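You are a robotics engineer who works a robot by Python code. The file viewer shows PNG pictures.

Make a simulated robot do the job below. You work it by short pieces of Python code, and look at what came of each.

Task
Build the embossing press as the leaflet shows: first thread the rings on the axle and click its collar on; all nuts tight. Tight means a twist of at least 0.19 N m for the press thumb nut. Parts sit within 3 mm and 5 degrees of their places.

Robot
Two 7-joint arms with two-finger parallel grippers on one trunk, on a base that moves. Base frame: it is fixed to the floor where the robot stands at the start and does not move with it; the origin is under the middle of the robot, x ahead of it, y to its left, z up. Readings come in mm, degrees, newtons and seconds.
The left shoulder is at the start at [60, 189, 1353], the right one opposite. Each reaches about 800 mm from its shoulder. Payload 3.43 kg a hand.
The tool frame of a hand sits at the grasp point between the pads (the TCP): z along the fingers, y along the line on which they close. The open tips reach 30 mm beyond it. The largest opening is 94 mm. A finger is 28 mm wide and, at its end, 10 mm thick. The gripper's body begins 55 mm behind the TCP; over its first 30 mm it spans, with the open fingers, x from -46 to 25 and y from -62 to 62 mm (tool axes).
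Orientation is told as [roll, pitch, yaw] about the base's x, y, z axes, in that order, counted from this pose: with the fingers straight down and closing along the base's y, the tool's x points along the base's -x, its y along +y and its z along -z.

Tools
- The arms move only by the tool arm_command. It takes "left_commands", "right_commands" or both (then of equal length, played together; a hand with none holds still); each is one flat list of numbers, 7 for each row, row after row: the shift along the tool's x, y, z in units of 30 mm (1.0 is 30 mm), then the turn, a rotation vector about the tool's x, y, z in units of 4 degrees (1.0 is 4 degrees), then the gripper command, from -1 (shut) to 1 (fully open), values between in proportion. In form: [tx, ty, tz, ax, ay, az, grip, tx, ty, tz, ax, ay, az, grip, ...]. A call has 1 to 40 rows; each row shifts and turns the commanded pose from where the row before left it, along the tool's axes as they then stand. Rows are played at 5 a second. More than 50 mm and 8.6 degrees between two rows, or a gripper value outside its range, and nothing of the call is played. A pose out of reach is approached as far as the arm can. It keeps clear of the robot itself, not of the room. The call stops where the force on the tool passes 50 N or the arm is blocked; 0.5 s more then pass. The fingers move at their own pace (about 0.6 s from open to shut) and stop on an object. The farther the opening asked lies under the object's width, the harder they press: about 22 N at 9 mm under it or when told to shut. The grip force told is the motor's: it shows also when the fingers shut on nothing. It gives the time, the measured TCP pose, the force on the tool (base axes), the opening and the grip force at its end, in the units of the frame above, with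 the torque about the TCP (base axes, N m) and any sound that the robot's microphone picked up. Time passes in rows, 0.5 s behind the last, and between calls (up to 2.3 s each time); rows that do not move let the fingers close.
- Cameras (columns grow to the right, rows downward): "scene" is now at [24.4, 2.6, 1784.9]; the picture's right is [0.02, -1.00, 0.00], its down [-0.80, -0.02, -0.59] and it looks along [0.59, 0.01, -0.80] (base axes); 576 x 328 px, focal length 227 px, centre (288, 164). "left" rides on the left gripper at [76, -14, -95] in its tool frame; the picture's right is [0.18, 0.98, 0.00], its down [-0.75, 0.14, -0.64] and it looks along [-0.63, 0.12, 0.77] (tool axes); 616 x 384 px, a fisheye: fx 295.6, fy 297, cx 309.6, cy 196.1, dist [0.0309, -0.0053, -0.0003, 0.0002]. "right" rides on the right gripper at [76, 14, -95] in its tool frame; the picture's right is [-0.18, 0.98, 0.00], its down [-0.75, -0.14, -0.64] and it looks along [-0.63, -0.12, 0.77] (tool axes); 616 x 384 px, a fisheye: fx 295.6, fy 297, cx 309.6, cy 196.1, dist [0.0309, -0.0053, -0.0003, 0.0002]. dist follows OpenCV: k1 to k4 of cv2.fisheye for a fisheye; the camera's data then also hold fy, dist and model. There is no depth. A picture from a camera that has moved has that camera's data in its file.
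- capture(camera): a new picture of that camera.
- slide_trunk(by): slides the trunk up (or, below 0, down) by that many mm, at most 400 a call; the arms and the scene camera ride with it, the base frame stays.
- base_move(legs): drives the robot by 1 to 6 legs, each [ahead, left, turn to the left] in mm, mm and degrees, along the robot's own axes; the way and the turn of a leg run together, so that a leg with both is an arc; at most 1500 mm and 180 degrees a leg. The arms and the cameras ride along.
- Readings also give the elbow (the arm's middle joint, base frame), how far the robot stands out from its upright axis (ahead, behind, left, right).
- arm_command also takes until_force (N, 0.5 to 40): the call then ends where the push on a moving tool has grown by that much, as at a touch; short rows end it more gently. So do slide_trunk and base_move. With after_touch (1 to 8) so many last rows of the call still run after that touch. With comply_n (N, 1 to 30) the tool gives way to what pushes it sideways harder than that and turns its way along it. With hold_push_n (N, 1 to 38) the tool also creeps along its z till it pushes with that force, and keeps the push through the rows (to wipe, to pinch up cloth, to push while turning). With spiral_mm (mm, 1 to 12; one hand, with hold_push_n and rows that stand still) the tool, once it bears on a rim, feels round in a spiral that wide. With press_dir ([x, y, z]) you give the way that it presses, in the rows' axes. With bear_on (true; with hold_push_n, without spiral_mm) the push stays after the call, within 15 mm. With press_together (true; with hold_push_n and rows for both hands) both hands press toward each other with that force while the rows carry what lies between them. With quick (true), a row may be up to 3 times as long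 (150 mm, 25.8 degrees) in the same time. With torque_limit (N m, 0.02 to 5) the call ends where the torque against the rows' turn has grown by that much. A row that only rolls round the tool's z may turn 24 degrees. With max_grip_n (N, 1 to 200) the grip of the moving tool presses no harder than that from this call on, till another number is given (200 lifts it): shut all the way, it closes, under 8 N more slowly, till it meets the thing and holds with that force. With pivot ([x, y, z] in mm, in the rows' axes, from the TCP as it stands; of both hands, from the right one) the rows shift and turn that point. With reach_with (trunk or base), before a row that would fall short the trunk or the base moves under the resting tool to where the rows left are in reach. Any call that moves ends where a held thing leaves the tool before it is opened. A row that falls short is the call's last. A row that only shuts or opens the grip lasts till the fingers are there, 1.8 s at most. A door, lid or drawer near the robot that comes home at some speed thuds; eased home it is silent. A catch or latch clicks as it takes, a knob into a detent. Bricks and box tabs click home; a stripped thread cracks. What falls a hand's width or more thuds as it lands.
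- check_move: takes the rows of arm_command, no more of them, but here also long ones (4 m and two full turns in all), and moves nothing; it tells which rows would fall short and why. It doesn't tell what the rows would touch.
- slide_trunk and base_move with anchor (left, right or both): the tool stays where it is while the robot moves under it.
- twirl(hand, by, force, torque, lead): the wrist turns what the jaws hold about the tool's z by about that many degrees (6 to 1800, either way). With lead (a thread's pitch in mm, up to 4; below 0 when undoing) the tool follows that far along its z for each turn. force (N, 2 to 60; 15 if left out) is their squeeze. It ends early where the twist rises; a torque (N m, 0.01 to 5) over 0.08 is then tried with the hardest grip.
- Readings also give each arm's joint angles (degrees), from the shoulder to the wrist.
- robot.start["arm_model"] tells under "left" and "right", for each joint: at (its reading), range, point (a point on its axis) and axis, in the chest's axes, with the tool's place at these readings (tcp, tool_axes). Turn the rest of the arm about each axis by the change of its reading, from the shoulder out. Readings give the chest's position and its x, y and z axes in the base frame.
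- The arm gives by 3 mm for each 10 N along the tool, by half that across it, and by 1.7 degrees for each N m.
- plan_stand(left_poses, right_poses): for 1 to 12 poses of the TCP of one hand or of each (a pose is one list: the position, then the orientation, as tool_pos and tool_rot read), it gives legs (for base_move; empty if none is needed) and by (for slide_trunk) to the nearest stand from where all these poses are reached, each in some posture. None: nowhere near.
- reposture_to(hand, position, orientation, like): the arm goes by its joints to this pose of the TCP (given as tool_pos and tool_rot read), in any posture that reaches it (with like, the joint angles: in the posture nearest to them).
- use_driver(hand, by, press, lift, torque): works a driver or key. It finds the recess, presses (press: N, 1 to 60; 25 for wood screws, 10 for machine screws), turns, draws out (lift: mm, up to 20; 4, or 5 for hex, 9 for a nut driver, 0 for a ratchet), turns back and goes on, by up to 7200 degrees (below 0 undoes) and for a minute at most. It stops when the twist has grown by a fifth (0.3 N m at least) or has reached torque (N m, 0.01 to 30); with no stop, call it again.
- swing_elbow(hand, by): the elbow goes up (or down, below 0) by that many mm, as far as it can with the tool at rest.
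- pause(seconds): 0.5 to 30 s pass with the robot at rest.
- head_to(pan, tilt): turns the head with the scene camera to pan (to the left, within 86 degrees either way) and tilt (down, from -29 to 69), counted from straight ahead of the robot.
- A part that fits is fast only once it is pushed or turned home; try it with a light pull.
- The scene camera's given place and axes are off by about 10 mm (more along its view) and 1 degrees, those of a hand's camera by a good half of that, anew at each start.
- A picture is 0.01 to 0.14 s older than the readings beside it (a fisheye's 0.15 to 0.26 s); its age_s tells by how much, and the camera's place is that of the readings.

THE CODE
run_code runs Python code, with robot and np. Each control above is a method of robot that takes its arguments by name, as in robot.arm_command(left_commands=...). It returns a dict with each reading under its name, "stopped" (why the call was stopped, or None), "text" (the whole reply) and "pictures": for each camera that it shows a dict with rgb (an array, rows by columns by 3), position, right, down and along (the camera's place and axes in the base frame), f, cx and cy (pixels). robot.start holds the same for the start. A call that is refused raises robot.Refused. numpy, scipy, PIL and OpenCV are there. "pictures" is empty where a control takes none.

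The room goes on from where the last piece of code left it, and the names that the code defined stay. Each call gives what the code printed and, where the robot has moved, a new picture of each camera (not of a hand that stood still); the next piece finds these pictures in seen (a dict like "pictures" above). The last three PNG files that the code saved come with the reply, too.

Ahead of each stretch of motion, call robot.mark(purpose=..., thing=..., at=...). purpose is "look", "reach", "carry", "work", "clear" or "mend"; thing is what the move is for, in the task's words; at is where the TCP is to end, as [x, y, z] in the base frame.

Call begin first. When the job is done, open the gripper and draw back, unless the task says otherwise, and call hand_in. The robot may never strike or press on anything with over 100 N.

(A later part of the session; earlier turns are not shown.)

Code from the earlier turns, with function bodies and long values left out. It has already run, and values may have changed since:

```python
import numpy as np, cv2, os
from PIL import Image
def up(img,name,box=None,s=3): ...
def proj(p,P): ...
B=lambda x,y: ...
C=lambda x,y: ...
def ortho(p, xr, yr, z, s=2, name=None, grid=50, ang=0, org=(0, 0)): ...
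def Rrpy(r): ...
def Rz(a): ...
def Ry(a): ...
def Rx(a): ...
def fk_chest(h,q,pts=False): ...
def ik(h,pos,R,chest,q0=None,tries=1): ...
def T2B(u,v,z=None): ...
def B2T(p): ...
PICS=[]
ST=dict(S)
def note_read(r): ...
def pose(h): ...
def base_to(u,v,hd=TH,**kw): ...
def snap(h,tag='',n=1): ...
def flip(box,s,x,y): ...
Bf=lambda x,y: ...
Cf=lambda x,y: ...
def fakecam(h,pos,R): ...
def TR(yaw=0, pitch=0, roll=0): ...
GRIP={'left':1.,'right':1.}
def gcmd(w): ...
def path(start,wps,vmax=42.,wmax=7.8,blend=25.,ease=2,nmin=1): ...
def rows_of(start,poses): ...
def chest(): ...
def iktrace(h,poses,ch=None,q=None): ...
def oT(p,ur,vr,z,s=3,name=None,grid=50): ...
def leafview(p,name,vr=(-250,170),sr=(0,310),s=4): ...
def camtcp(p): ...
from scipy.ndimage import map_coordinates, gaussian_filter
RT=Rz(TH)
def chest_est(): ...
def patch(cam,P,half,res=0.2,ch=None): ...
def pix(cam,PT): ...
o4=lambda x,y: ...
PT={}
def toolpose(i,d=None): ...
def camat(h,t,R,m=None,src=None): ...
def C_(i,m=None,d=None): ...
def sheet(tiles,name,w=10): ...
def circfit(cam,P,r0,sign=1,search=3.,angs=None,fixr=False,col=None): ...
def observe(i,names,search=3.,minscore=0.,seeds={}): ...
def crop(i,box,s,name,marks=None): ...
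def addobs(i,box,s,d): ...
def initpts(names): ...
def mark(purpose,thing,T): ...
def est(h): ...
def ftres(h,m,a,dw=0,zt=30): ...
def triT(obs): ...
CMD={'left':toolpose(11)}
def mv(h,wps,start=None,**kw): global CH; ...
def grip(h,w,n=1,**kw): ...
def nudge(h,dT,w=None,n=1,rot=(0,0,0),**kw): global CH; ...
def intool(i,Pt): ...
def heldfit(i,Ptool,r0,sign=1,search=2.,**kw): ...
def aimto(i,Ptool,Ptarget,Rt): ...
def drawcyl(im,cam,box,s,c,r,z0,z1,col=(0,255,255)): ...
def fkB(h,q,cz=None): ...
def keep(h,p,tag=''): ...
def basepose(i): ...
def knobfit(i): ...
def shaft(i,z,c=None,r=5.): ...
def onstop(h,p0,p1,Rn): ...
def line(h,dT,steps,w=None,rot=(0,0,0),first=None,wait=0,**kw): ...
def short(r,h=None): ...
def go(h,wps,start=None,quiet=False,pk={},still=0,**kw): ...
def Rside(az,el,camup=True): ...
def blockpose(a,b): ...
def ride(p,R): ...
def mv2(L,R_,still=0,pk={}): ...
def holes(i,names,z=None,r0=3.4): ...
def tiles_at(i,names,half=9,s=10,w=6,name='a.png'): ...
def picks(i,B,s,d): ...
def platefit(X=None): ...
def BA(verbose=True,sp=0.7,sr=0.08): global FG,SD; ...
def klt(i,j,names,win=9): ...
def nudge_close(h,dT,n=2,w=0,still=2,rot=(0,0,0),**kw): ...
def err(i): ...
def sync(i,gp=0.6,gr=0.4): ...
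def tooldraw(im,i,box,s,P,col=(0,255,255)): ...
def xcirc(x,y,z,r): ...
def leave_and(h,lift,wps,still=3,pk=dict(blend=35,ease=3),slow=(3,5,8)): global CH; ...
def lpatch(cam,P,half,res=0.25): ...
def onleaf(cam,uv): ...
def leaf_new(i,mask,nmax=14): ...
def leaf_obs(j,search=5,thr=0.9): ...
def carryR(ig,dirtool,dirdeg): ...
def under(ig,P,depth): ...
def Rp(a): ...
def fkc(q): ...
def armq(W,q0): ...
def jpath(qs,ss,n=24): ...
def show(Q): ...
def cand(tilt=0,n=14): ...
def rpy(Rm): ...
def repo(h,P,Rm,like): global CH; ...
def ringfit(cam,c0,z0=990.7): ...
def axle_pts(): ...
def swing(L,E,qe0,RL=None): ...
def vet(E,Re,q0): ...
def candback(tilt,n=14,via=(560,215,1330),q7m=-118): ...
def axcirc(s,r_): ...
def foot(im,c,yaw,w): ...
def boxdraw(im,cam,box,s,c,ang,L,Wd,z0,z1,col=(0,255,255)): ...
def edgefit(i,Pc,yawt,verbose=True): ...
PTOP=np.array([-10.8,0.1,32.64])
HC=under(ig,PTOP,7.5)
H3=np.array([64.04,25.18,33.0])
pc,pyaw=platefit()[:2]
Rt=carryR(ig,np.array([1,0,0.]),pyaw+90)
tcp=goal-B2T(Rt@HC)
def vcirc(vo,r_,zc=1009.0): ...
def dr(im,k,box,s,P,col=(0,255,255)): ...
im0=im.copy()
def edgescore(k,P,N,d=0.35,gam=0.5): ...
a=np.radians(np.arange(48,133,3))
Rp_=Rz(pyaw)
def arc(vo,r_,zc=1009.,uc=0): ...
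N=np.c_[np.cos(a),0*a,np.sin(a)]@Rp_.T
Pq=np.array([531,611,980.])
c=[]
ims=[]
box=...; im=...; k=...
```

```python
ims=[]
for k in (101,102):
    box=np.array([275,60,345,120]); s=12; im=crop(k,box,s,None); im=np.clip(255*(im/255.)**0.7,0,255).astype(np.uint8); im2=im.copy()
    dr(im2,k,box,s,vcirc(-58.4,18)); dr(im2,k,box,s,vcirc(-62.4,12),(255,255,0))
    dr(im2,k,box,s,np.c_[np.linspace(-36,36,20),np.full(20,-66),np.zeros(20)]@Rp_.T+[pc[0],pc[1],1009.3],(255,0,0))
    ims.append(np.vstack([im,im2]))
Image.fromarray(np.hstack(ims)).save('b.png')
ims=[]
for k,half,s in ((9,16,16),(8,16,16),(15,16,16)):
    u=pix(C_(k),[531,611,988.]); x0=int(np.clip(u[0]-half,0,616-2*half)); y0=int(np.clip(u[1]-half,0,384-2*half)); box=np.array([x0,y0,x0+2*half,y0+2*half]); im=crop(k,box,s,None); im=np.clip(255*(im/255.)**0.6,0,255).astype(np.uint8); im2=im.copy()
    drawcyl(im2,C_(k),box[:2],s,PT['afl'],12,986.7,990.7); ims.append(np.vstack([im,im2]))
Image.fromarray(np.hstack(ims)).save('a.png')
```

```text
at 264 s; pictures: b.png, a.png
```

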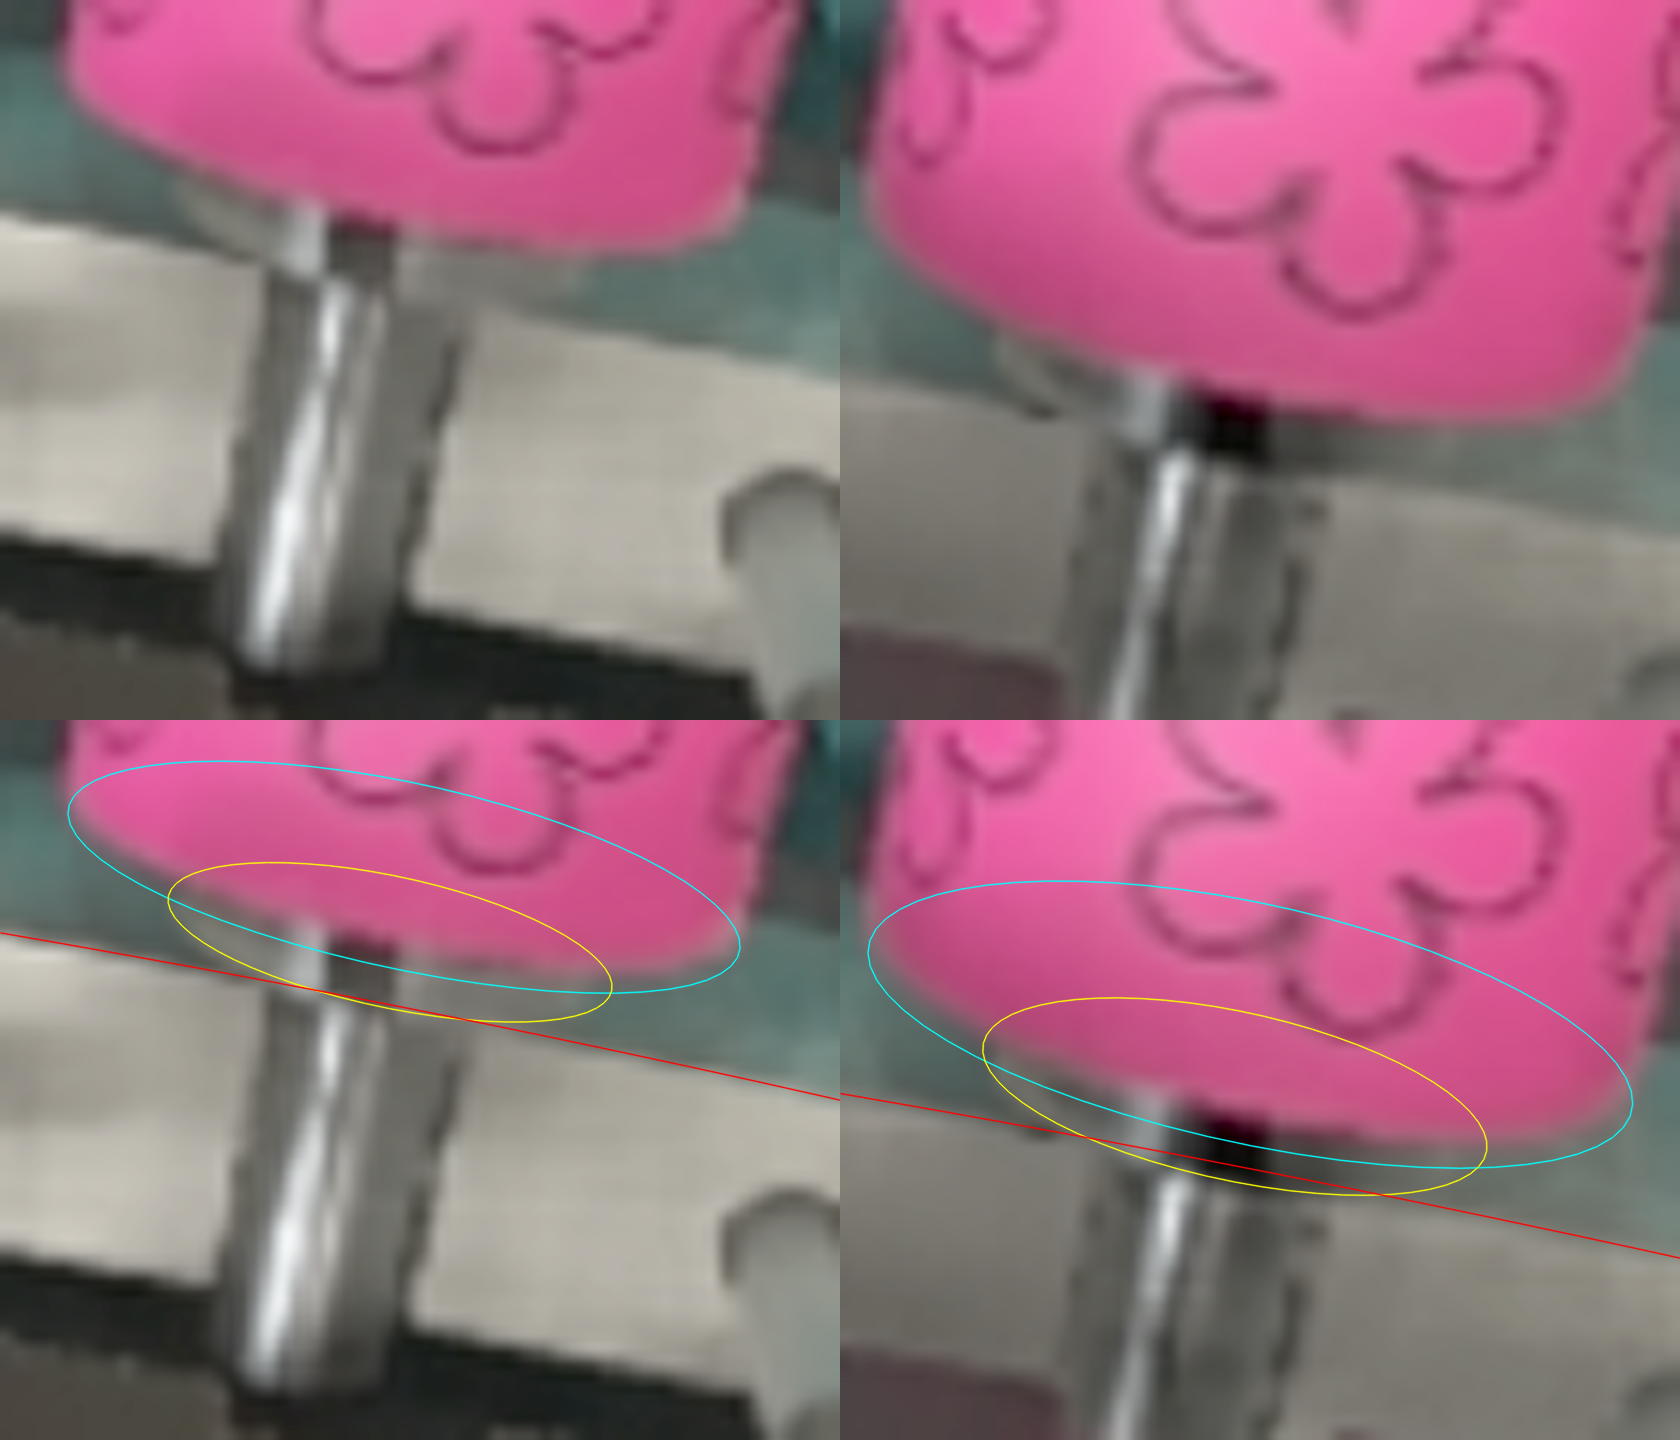

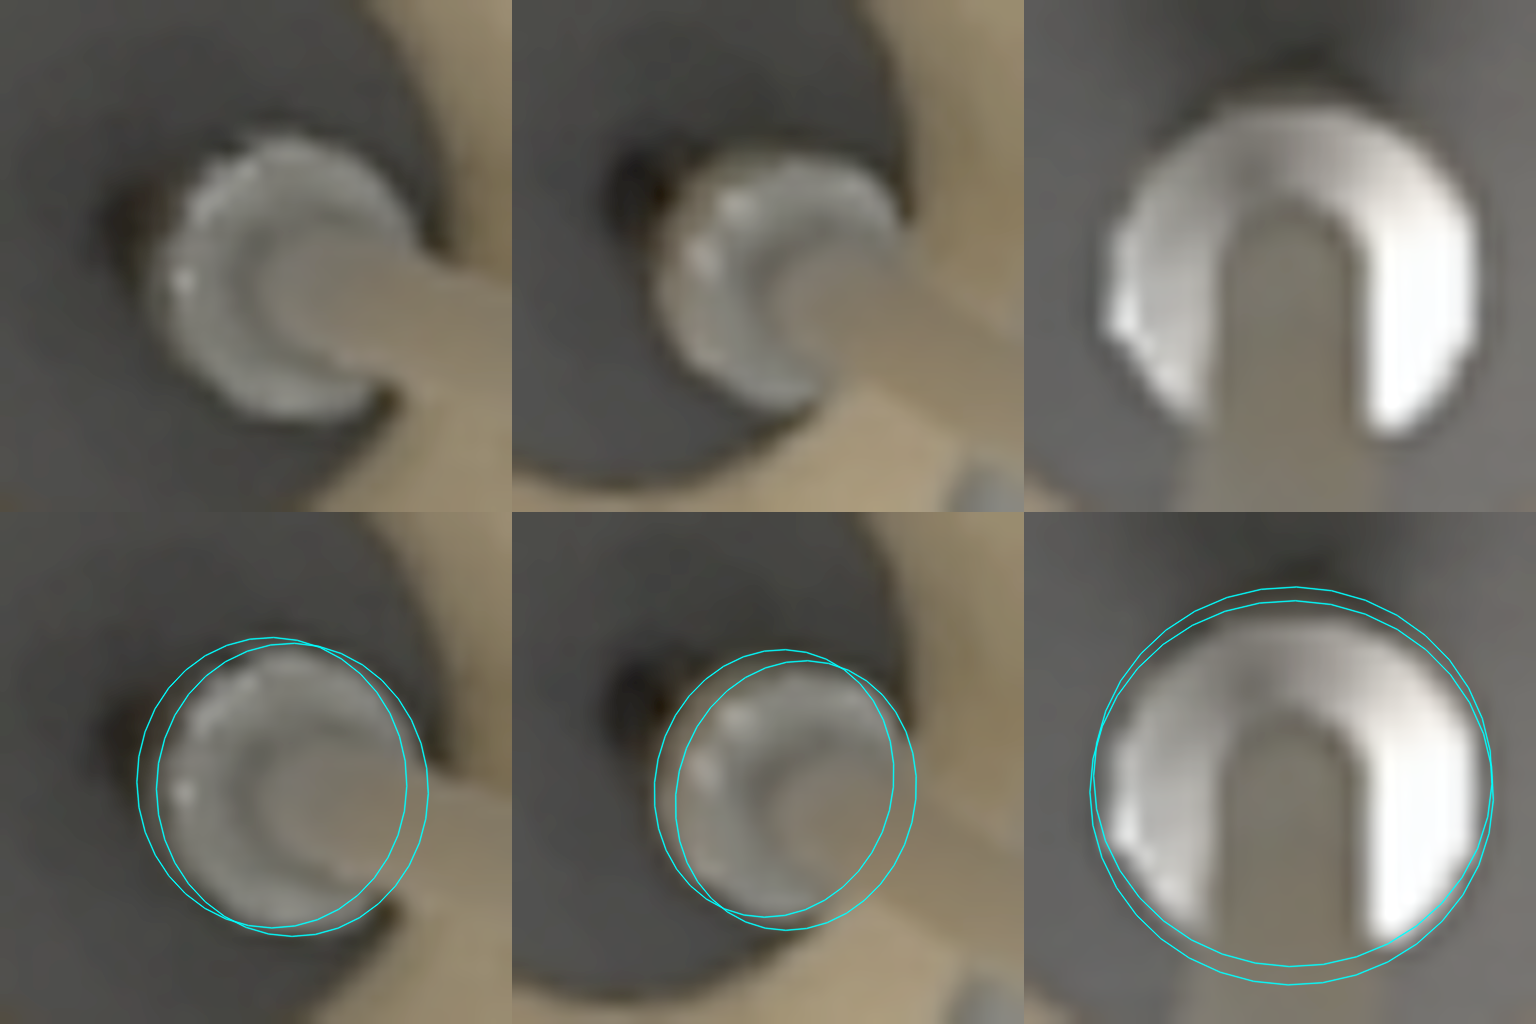

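```python
r=line('left',(0,0,-8.5),[1,1,1.5,1.5,1.5,1,1],first=(-0.8,0.8,0.2),wait=2,until_force=7)
i=snap('left','plate down',4); print(i,err(i))
print(leaf_obs(i)); BA(i)
print(aimto(i,HC,np.r_[pc,1030],Rt))
j=snap('right','now',4); up(PICS[j]['rgb'][::-1,::-1].copy(),'c.png',(210,60,400,220),5)
```

```text
t 266.2 stopped: stopped in row 7 (left hand): the force on the tool changed by as much as was asked; the commanded pose now lies on the row's line, as far along as the tool got |  | chest z 1355.7
left T=[ 577.34  -17.13 1076.5 ] rot=[ -0.1  -0.2 -90.7] F(T)=[ 1.57 -0.37 -2.  ] M(T)=[-0.01 -0.06 -0.05] w=15.9 gf=22.4 q=[-52.2, 45.1, 20.6, 85.7, 0.5, 28.4, -39.0]
  aim [ 577.01  -15.67 1066.33] cmd [ 577.01  -15.67 1074.4 ] fk [ 575.24  -14.75 1075.64] rot err [-0.46  0.   -0.02]
123 (array([-1.  , -0.09,  1.69]), array([-0.47,  0.02, -0.01]))
18
mount L [-5.18  4.72  0.74  0.09 -0.2  -0.77] plate (array([576.76, -27.02]), np.float64(-0.700828986663423)) tips z 1051.9
123 left 18 rms 0.07 [ 0.37  0.15  0.2  -0.04 -0.02  0.04] []
(array([ 0.48, -0.76, -6.1 ]), array([ 0.51, -0.  , -0.03]))
at 266 s; pictures: scene, c.png
```

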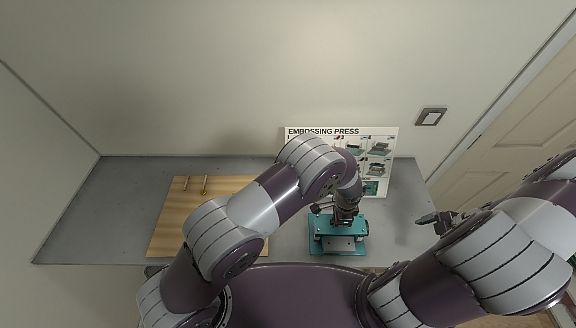

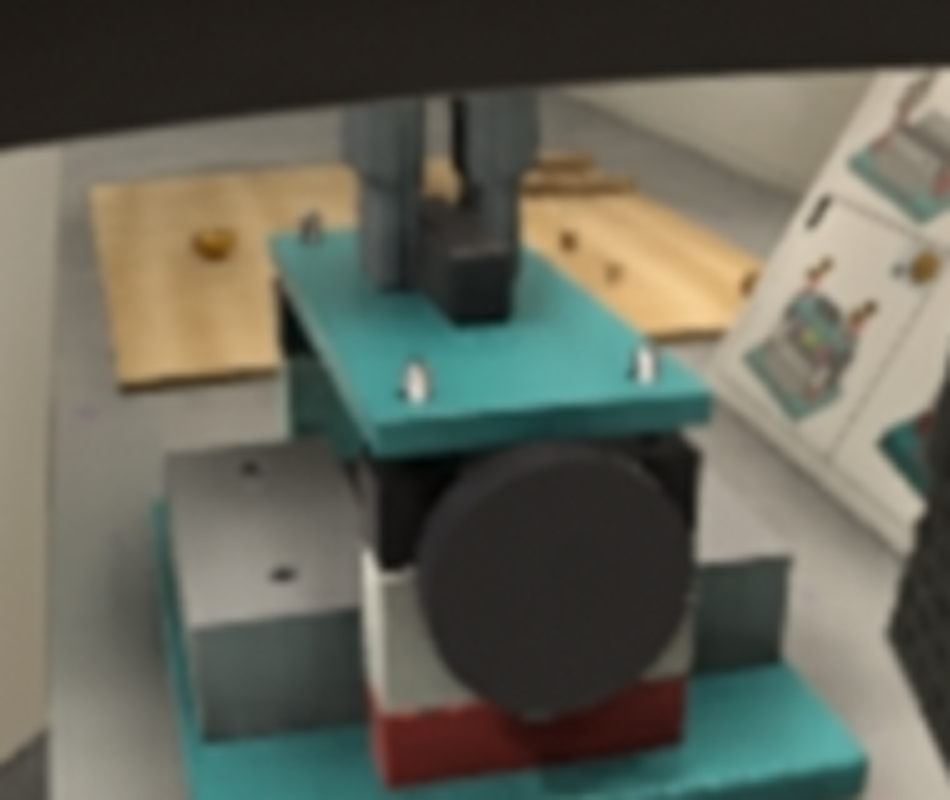

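```python
for k in (118,120,123): print(k); edgefit(k,PTOP,0); print(heldfit(k,H3,3.8))
j=snap('right','now',10)
jp=[k for k in range(len(PICS)) if PICS[k]['cam']=='right'][-8:]; print(jp,[PICS[k]['t'] for k in jp])
ims=[]
for k in (116,j):
    im=PICS[k]['rgb'][::-1,::-1][132:170,278:360]; im=cv2.resize(im,None,fx=14,fy=14,interpolation=cv2.INTER_LANCZOS4); ims.append(np.clip(255*(im/255.)**0.5*1.3,0,255).astype(np.uint8))
Image.fromarray(np.vstack(ims)).save('a.png')
print(B2T(C_(j)['position']),B2T(toolpose(j)[0]),B2T(toolpose(j)[1][:,2]),B2T(toolpose(j)[1][:,0]),ST['right_joint angles'],ST['right_grip_width'])
```

```text
118
-1 22 22.0 64.0 slope deg -0.40 y at 50: -36.02 sd 0.09
1 22 22.0 64.0 slope deg 0.49 y at 50: 35.97 sd 0.05
(array([63.99, 24.89, 33.  ]), np.float64(3.996277466427605), np.float64(3.6221462718689863))
120
-1 20 22.0 64.0 slope deg -0.23 y at 50: -35.95 sd 0.08
1 21 22.0 62.0 slope deg 0.32 y at 50: 35.84 sd 0.04
(array([64.19, 25.79, 33.  ]), np.float64(4.360104059245305), np.float64(2.448983580469617))
123
-1 20 22.0 64.0 slope deg -0.30 y at 50: -35.99 sd 0.06
1 21 22.0 62.0 slope deg 0.30 y at 50: 35.84 sd 0.04
(array([64.02, 24.97, 33.  ]), np.float64(3.847167375982438), np.float64(2.6739508622391153))
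[107, 112, 114, 116, 119, 121, 124, 125] [237.7, 246.6, 249.4, 254.9, 261.6, 264.3, 266.2, 266.2]
[ 487.46 -381.93 1147.31] [ 511.4  -284.09 1095.44] [ 0.09  0.33 -0.94] [-0.06 -0.94 -0.34] [59.0, 20.7, 49.5, 87.7, 23.4, 38.8, -164.9] 94.1
at 266 s; pictures: a.png
```

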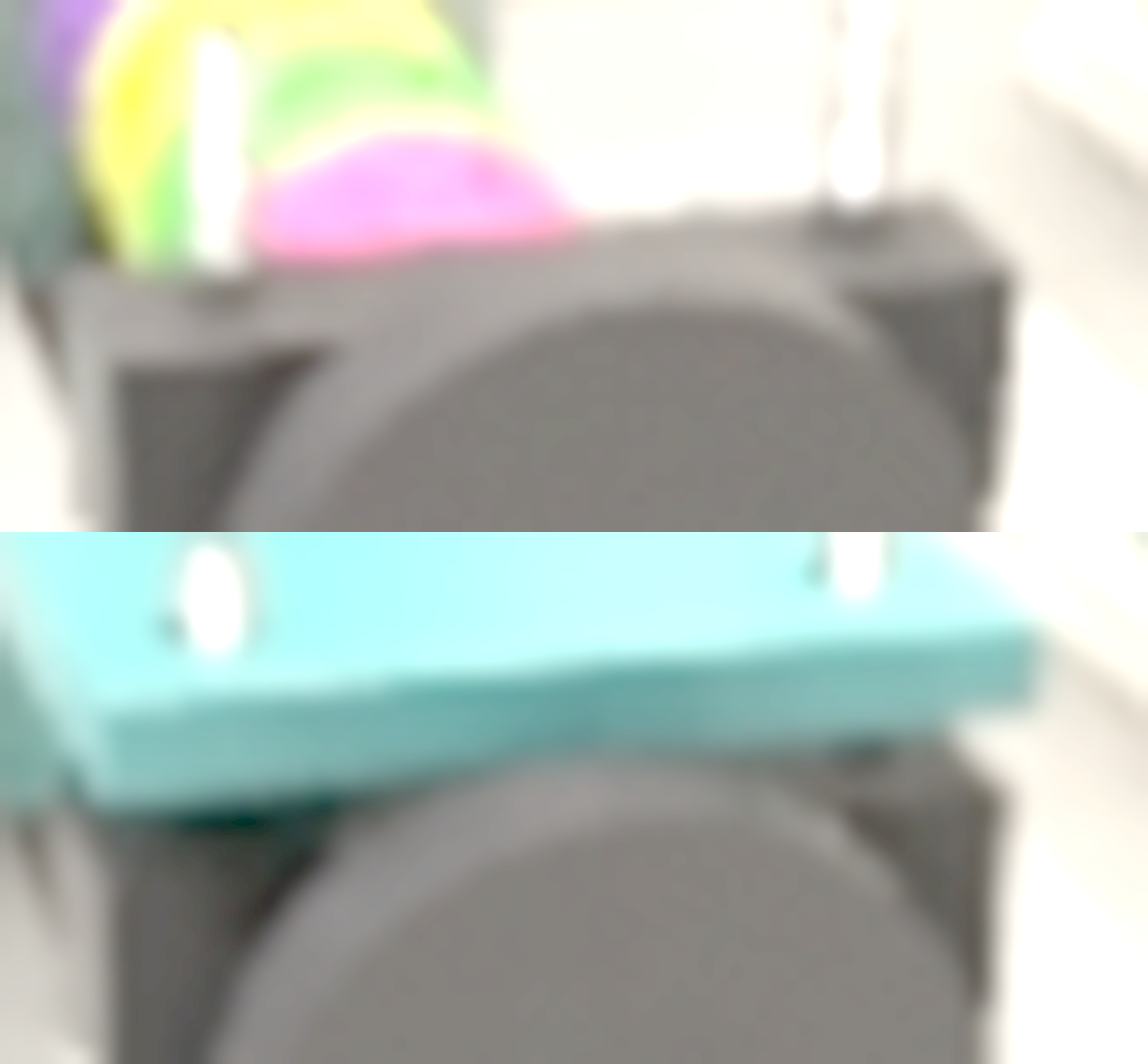

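```python
def Rknob(t):
    z=np.array([0,np.sin(np.radians(t)),-np.cos(np.radians(t))]); x=np.array([0,-np.cos(np.radians(t)),-np.sin(np.radians(t))]); return Rz(pyaw)@RT@np.c_[x,np.cross(z,x),z]
Rk=Rknob(20); zk=B2T(Rk[:,2])
tip=np.r_[pc+Rz(pyaw)[:2,:2]@[0,-103],997.]; K=tip-30*zk; print(K)
print(B2T(CMD['right'][0]),B2T(est('right')[0])); CMD['right']=est('right')
p,R=CMD['right']
ps=path((p,R,GRIP['right']),[(T2B(*(K-55*zk+[0,-12,0])),Rk,gcmd(80)),(T2B(*K),Rk,gcmd(80))],blend=35,ease=4)
print(len(ps),robot.check_move(right_commands=rows_of((p,R),ps))['text']); print(iktrace('right',ps)[[0,len(ps)//2,-1]])
```

```text
[ 575.4  -140.27 1025.19]
[ 511.99 -283.41 1097.16] [ 511.14 -283.5  1095.15]
9 every row is in reach
[[   0.     57.61   20.41   49.94   88.27   23.95   38.07 -164.32]
 [   0.     39.01   19.43   52.7    91.47   30.87   32.38 -156.18]
 [   0.     30.98   25.09   60.07   85.38   42.26   26.01 -160.99]]
at 266 s; pictures: scene
```

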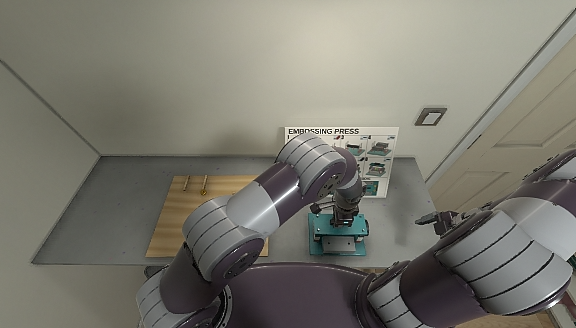

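```python
mark('mend','axle knob',K)
r=mv('right',[(K-55*zk+[0,-12,0],Rk,80),(K,Rk,80)],pk=dict(blend=35,ease=4),still=3)
j=snap('right','at knob',4); print(j,err(j))
box=np.array([158,40,458,280]); im=crop(j,box,4,None); im=np.clip(255*(im/255.)**0.7,0,255).astype(np.uint8)
dr(im,j,box,4,vcirc(-87.9,28)); dr(im,j,box,4,vcirc(-101,28),(255,255,0)); Image.fromarray(im).save('a.png')
k=snap('scene','now',8); up(PICS[k]['rgb'],'s.png',(320,185,410,265),11)
print(intool(j,np.r_[pc+Rz(pyaw)[:2,:2]@[0,-94.5],1009]))
```

```text
rows 12
t 268.6 stopped: None |  | chest z 1357.5
right T=[ 575.72 -142.98 1025.5 ] rot=[ -0.1 -19.9  89.5] F(T)=[-0.52 -0.36  1.  ] M(T)=[0.02 0.01 0.  ] w=79.9 gf=0.1 q=[31.7, 24.9, 60.4, 85.0, 41.8, 26.0, -161.4]
  aim [ 575.4  -140.27 1025.19] fk [ 574.61 -142.86 1026.11] rot err [-0.11 -0.24  0.07]
126 (array([ 0.04, -2.91,  0.49]), array([-0.08, -0.16,  0.09]))
[-14.69   0.09  23.06]
at 269 s; pictures: scene, right, a.png, s.png
```

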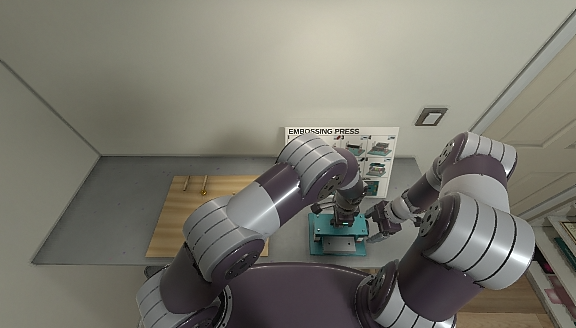

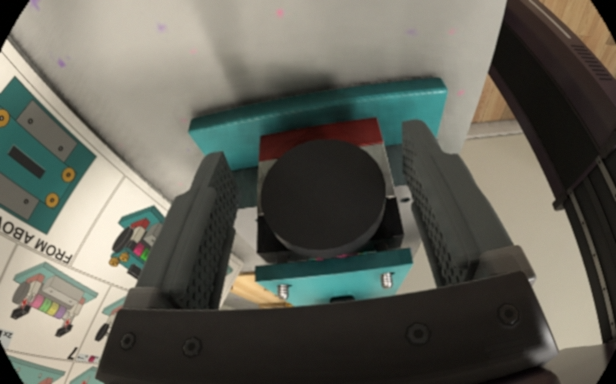

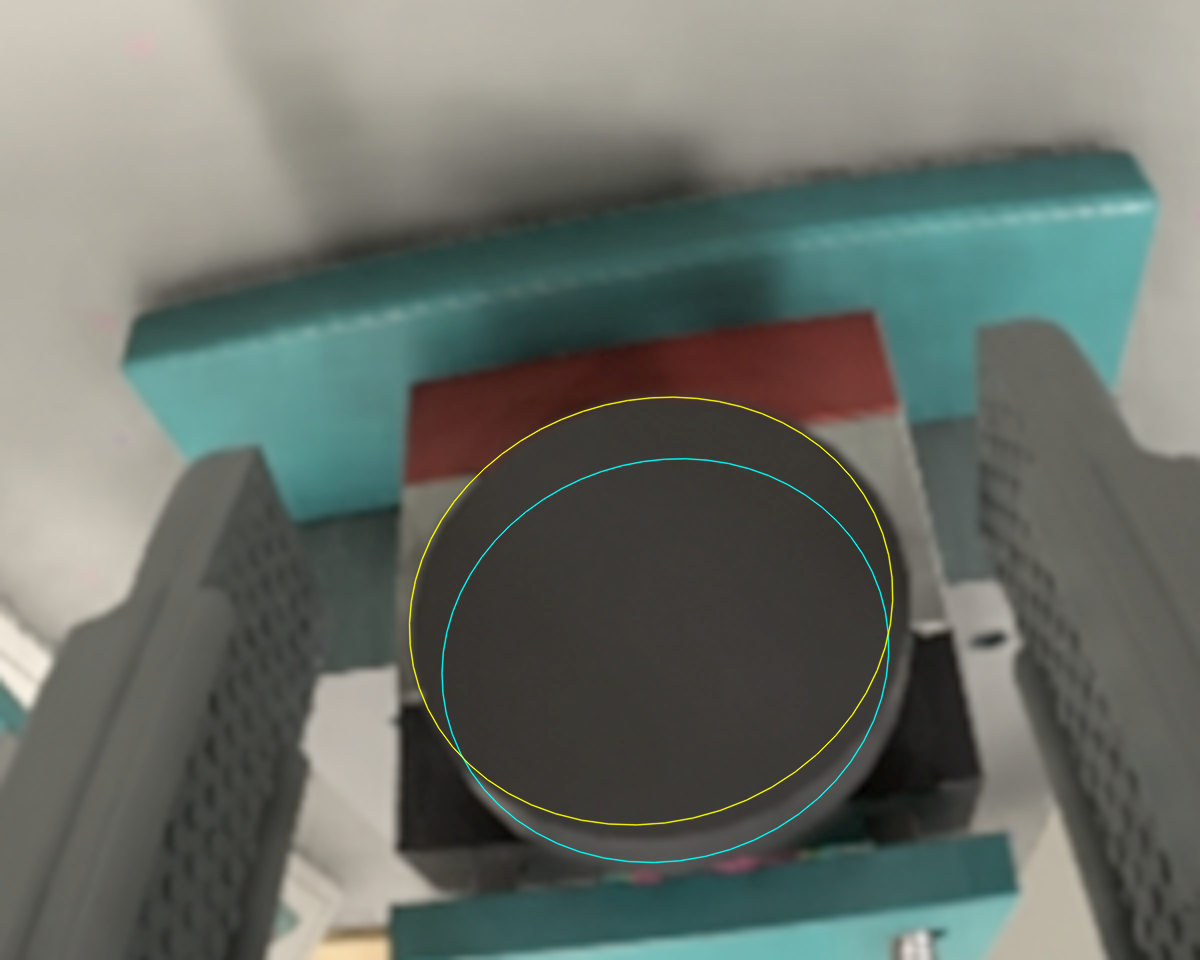

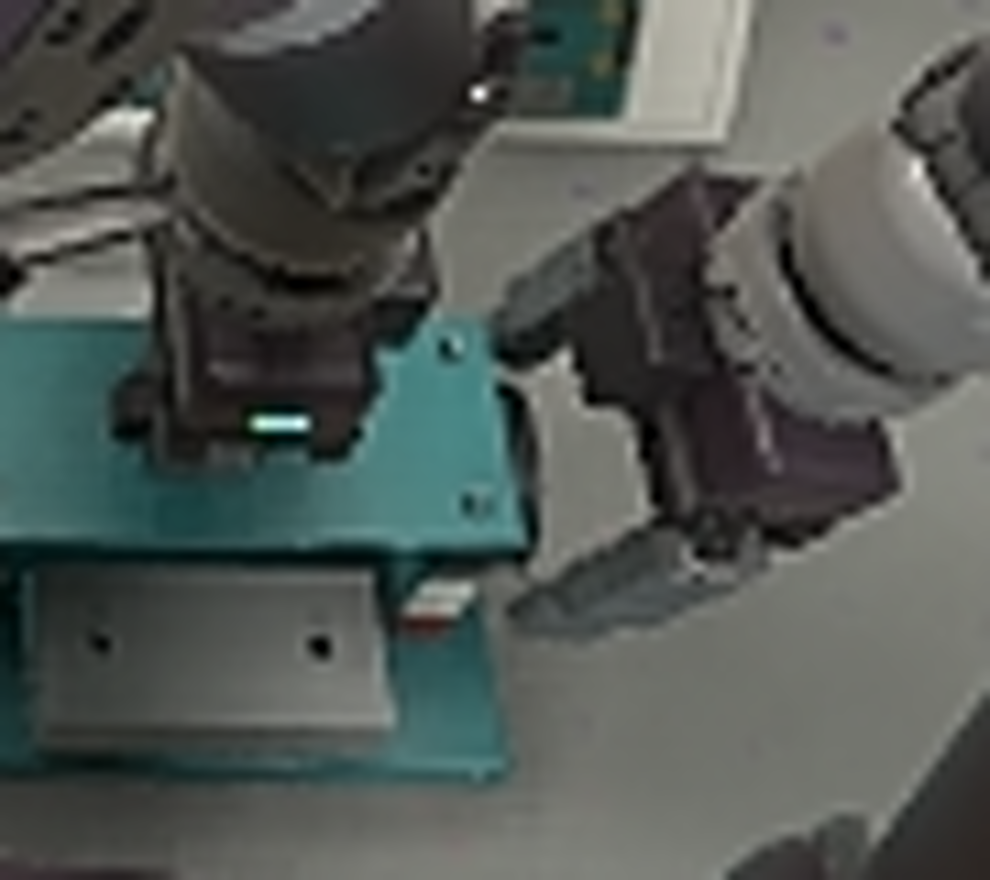

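```python
nudge('right',(-1.3,3.2,-1.5),w=66,n=2,still=1)
grip('right',0,1,max_grip_n=8)
j0=snap('right','knob held',6); print(j0,err(j0))
up(PICS[j0]['rgb'],'a.png',(200,90,440,310),4)
```

```text
t 269.3 stopped: None |  | chest z 1357.5
right T=[ 573.82 -138.32 1023.2 ] rot=[ -0.1 -19.9  89.3] F(T)=[ 0.59 -0.24 -1.  ] M(T)=[ 0.02 -0.    0.01] w=65.9 gf=0.0 q=[31.2, 24.7, 61.1, 84.9, 42.7, 25.7, -161.9]
  aim [ 574.1  -137.07 1023.69] fk [ 573.78 -139.12 1024.45] rot err [-0.07 -0.23  0.12]
t 270.3 stopped: None |  | chest z 1357.5
right T=[ 574.28 -138.5  1023.  ] rot=[  0.2 -20.1  89.4] F(T)=[-0.72  0.31  0.5 ] M(T)=[ 0.07 -0.03  0.03] w=57.2 gf=6.4 q=[31.2, 25.2, 60.6, 84.8, 42.1, 26.0, -161.3]
128 (array([ 0.38, -2.54, -0.33]), array([0.1 , 0.13, 0.12]))
at 270 s; pictures: scene, right, a.png
```

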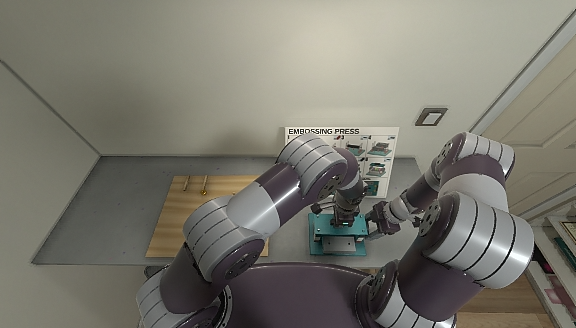

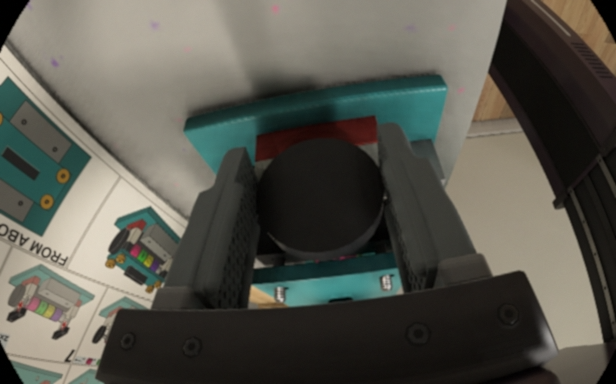

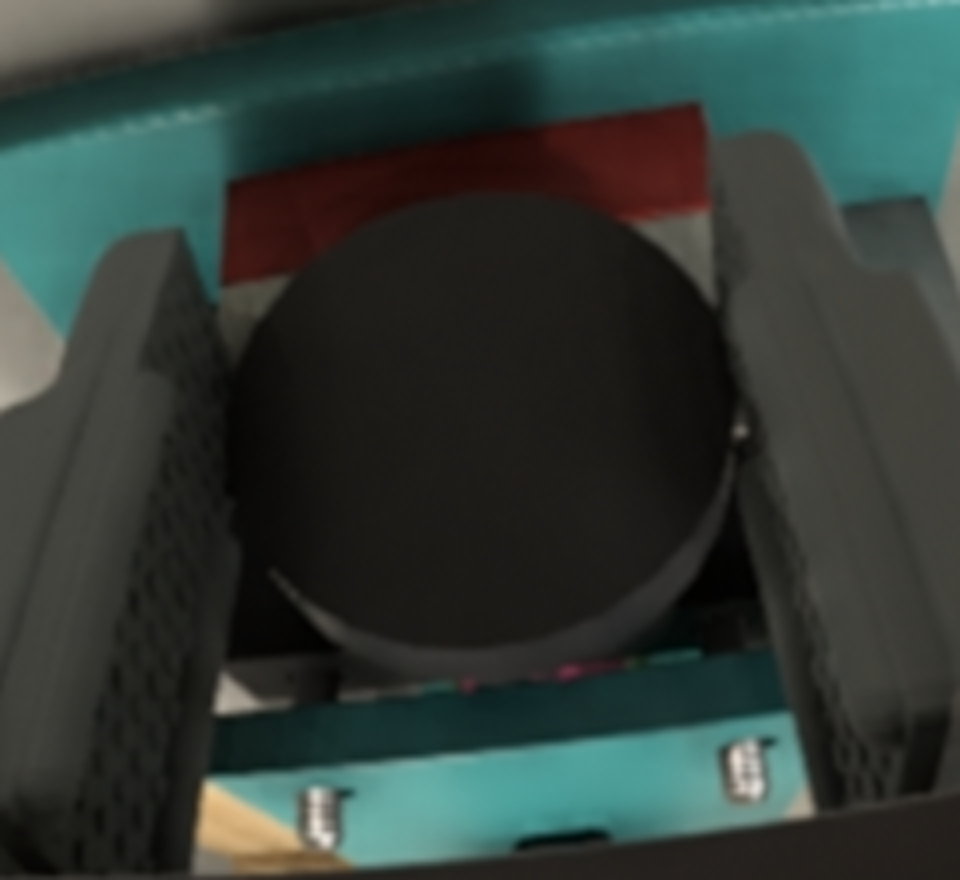

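```python
mark('mend','axle knob',K+[0,-2,0])
r=line('right',(0,-3.0,0),[1,1,1],until_force=5)
j=snap('right','knob pulled',6); print(j,err(j), B2T(toolpose(j)[0])-B2T(toolpose(j0)[0]))
def shiftT(k0,k1,P,half,vert=False):
    """apparent shift of a level patch between two pictures, with the camera pose of the first"""
    c0=C_(k0); c1=dict(c0); c1['rgb']=PICS[k1]['rgb']; a=patch(c0,P,half,.2).astype(np.float32); b=patch(c1,P,half+6,.2).astype(np.float32)
    m=cv2.matchTemplate(b,a,cv2.TM_CCOEFF_NORMED); y,x=np.unravel_index(m.argmax(),m.shape); return -(y-30)*.2,-(x-30)*.2,round(float(m.max()),3)
for P in (PT['kRN'],PT['kRF']): print(shiftT(j0,j,P,9))
Image.fromarray(np.hstack([cv2.resize(PICS[k]['rgb'][90:310,230:410],None,fx=4,fy=4,interpolation=cv2.INTER_CUBIC) for k in (j0,j)])).save('a.png')
short(note_read(robot.capture(camera='left')),'left')
```

```text
t 271.8 stopped: None |  | chest z 1357.5
right T=[ 574.75 -140.76 1024.3 ] rot=[  0.1 -19.9  89.2] F(T)=[ 0.71 -0.63  0.  ] M(T)=[-0.09 -0.05 -0.07] w=57.2 gf=6.3 q=[31.6, 24.8, 60.8, 85.1, 42.0, 25.9, -161.4]
  aim [ 574.1  -140.07 1023.69] cmd [ 574.1  -140.07 1023.69] fk [ 572.18 -140.79 1025.01] rot err [ 0.03  0.05 -0.04]
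129 (array([-0.81, -1.05,  0.71]), array([-0.03,  0.1 , -0.04])) [-1.19 -1.51  1.03]
(np.float64(0.8), np.float64(2.2), 0.996)
(np.float64(0.4), np.float64(2.4000000000000004), 0.995)
t None stopped: None | taken | chest z 0
at 272 s; pictures: scene, a.png
```

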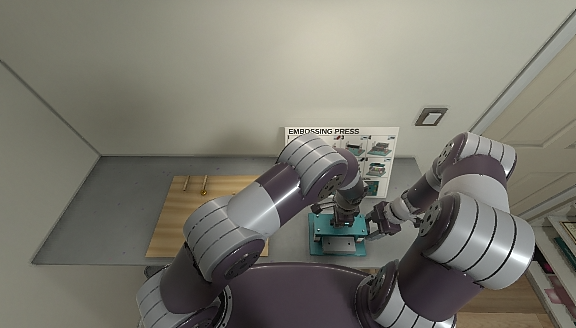

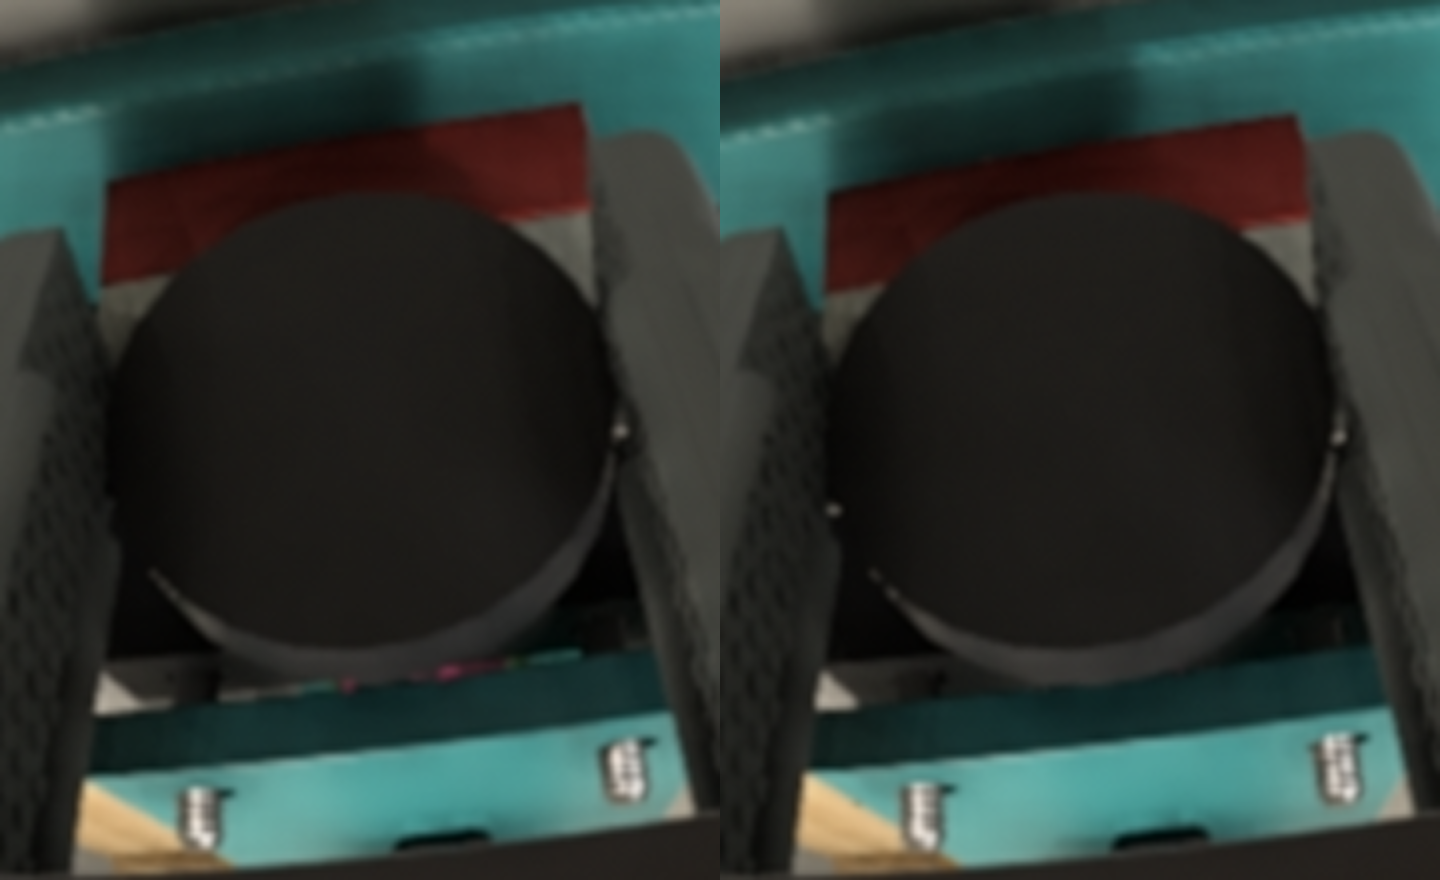

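```python
i=snap('left','plate',4); print(i,err(i)); print(leaf_obs(i)); BA(i)
d,w=aimto(i,HC,np.r_[pc,1030],Rt); print(d,w)
assert abs(d[0])<1.5 and abs(d[1])<1.5
mark('carry','top plate',tcp-[0,0,29])
r=line('left',(0,0,d[2]-2.5),[1,1,1.5,1.5,1.5,1,1],first=(0.7*d[0],0.7*d[1],0.2),wait=2,until_force=7)
i=snap('left','plate down',4); print(i,err(i))
print(leaf_obs(i)); BA(i)
print(aimto(i,HC,np.r_[pc,1030],Rt))
j=snap('right','now',4); up(PICS[j]['rgb'][::-1,::-1].copy(),'c.png',(190,60,400,260),5)
```

```text
130 (array([-1.57,  0.15,  2.49]), array([ 0.27, -0.08, -0.11]))
18
mount L [-5.18  4.72  0.74  0.09 -0.2  -0.77] plate (array([576.75, -27.01]), np.float64(-0.7023316796591007)) tips z 1051.9
130 left 18 rms 0.08 [ 0.54 -0.38 -0.17 -0.04 -0.01  0.03] []
[ 0.88 -0.47 -6.53] [-0.23  0.09  0.07]
t 273.9 stopped: None |  | chest z 1357.6
left T=[ 576.73  -16.48 1071.  ] rot=[  0.    0.7 -90.9] F(T)=[ 1.25 -0.36  2.8 ] M(T)=[ 0.26 -0.07 -0.06] w=15.9 gf=22.0 q=[-52.6, 46.5, 20.4, 84.4, -0.7, 29.1, -37.5]
  aim [ 577.62  -16.   1065.57] cmd [ 577.62  -16.   1065.57] fk [ 575.49  -16.67 1071.69] rot err [ 0.37 -0.09  0.03]
131 (array([-1.38, -0.79,  5.49]), array([ 0.41, -0.07, -0.06]))
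18
mount L [-5.18  4.73  0.74  0.09 -0.2  -0.77] plate (array([576.73, -27.01]), np.float64(-0.7036268058741667)) tips z 1051.9
131 left 18 rms 0.09 [ 0.42 -0.17 -0.22 -0.06 -0.    0.06] []
(array([ 0.19,  0.6 , -0.66]), array([-0.35,  0.07,  0.01]))
at 274 s; pictures: scene, left, c.png
```

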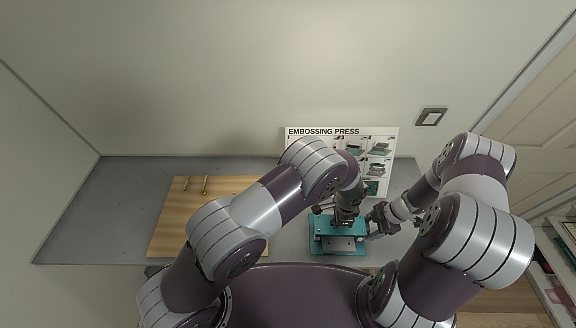

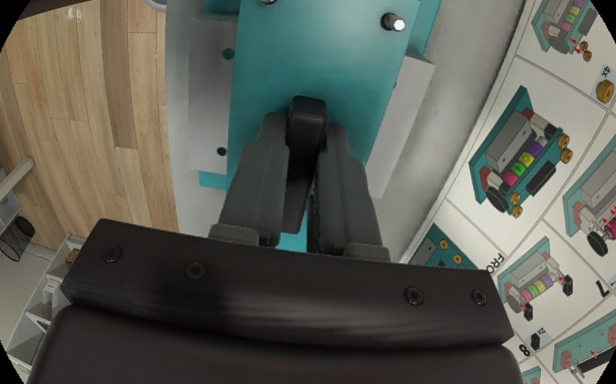

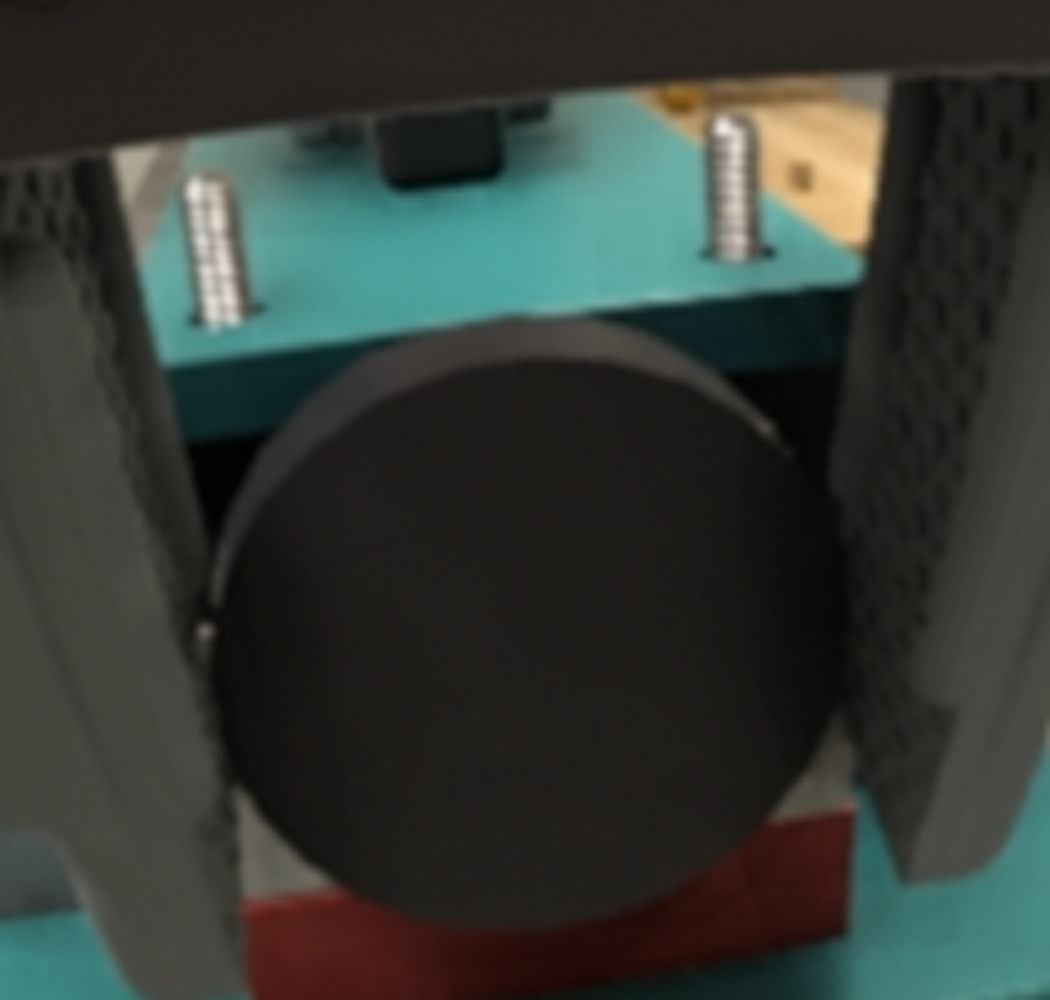

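```python
OBSP=np.array([535.,-280,1092])
mark('clear','axle knob',OBSP)
grip('right',80,1,max_grip_n=200)
r=mv('right',[(K-40*zk+[0,-22,0],Rk),(OBSP,Rk,94)],pk=dict(blend=35,ease=3),still=1)
ims=[]
for k,n in ((98,'nutA'),(106,'nutD'),(76,'nutD'),(69,'nutC'),(87,'nutA'),(113,'nutA')):
    u=pix(C_(k),PT[n]-[0,0,6]); half=36 if k in(98,106) else 24; s=360//(2*half)+0
    if not(0<u[0]<616 and 0<u[1]<384): continue
    x0=int(np.clip(u[0]-half,0,616-2*half)); y0=int(np.clip(u[1]-half,0,384-2*half)); box=np.array([x0,y0,x0+2*half,y0+2*half]); s=360/(2*half); im=crop(k,box,s,None); im=np.clip(255*(im/255.)**0.7,0,255).astype(np.uint8); im2=im.copy()
    drawcyl(im2,C_(k),box[:2],s,PT[n],12,953.7,961.7); drawcyl(im2,C_(k),box[:2],s,PT[n],7,948.2,948.2,(255,0,0)); ims.append(np.vstack([im,im2]))
Image.fromarray(np.hstack(ims)).save('a.png')
j=snap('right','now',4); up(PICS[j]['rgb'][::-1,::-1].copy(),'c.png',(210,60,400,220),5)
print({n:(PT[n].round(1).tolist(),SD[n].round(2).tolist()) for n in ('nutA','nutB','nutC','nutD')})
```

```text
t 275.1 stopped: None |  | chest z 1356.9
right T=[ 574.71 -140.98 1024.3 ] rot=[  0.2 -20.1  89.2] F(T)=[-1.24  0.67 -0.2 ] M(T)=[-0.01 -0.03  0.02] w=80.0 gf=0.1 q=[31.6, 25.3, 60.4, 84.9, 41.6, 26.2, -161.0]
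rows 8
t 276.9 stopped: None |  | chest z 1356.9
right T=[ 536.67 -279.8  1094.1 ] rot=[  0.1 -20.   89.3] F(T)=[ 0.31 -0.33  0.  ] M(T)=[-0.01  0.01 -0.02] w=93.1 gf=0.1 q=[53.3, 24.4, 47.1, 83.8, 17.9, 42.1, -157.8]
  aim [ 535. -280. 1092.] fk [ 534.29 -279.25 1094.45] rot err [-0.05  0.01  0.09]
{'nutA': ([584.6, 243.9, 961.7], [0.18, 0.21, 0.31]), 'nutB': ([555.3, 420.0, 961.8], [0.23, 0.24, 0.33]), 'nutC': ([748.5, 509.5, 961.8], [0.16, 0.17, 0.29]), 'nutD': ([806.8, 254.7, 961.9], [0.23, 0.28, 0.33])}
at 277 s; pictures: scene, right, a.png, c.png
```

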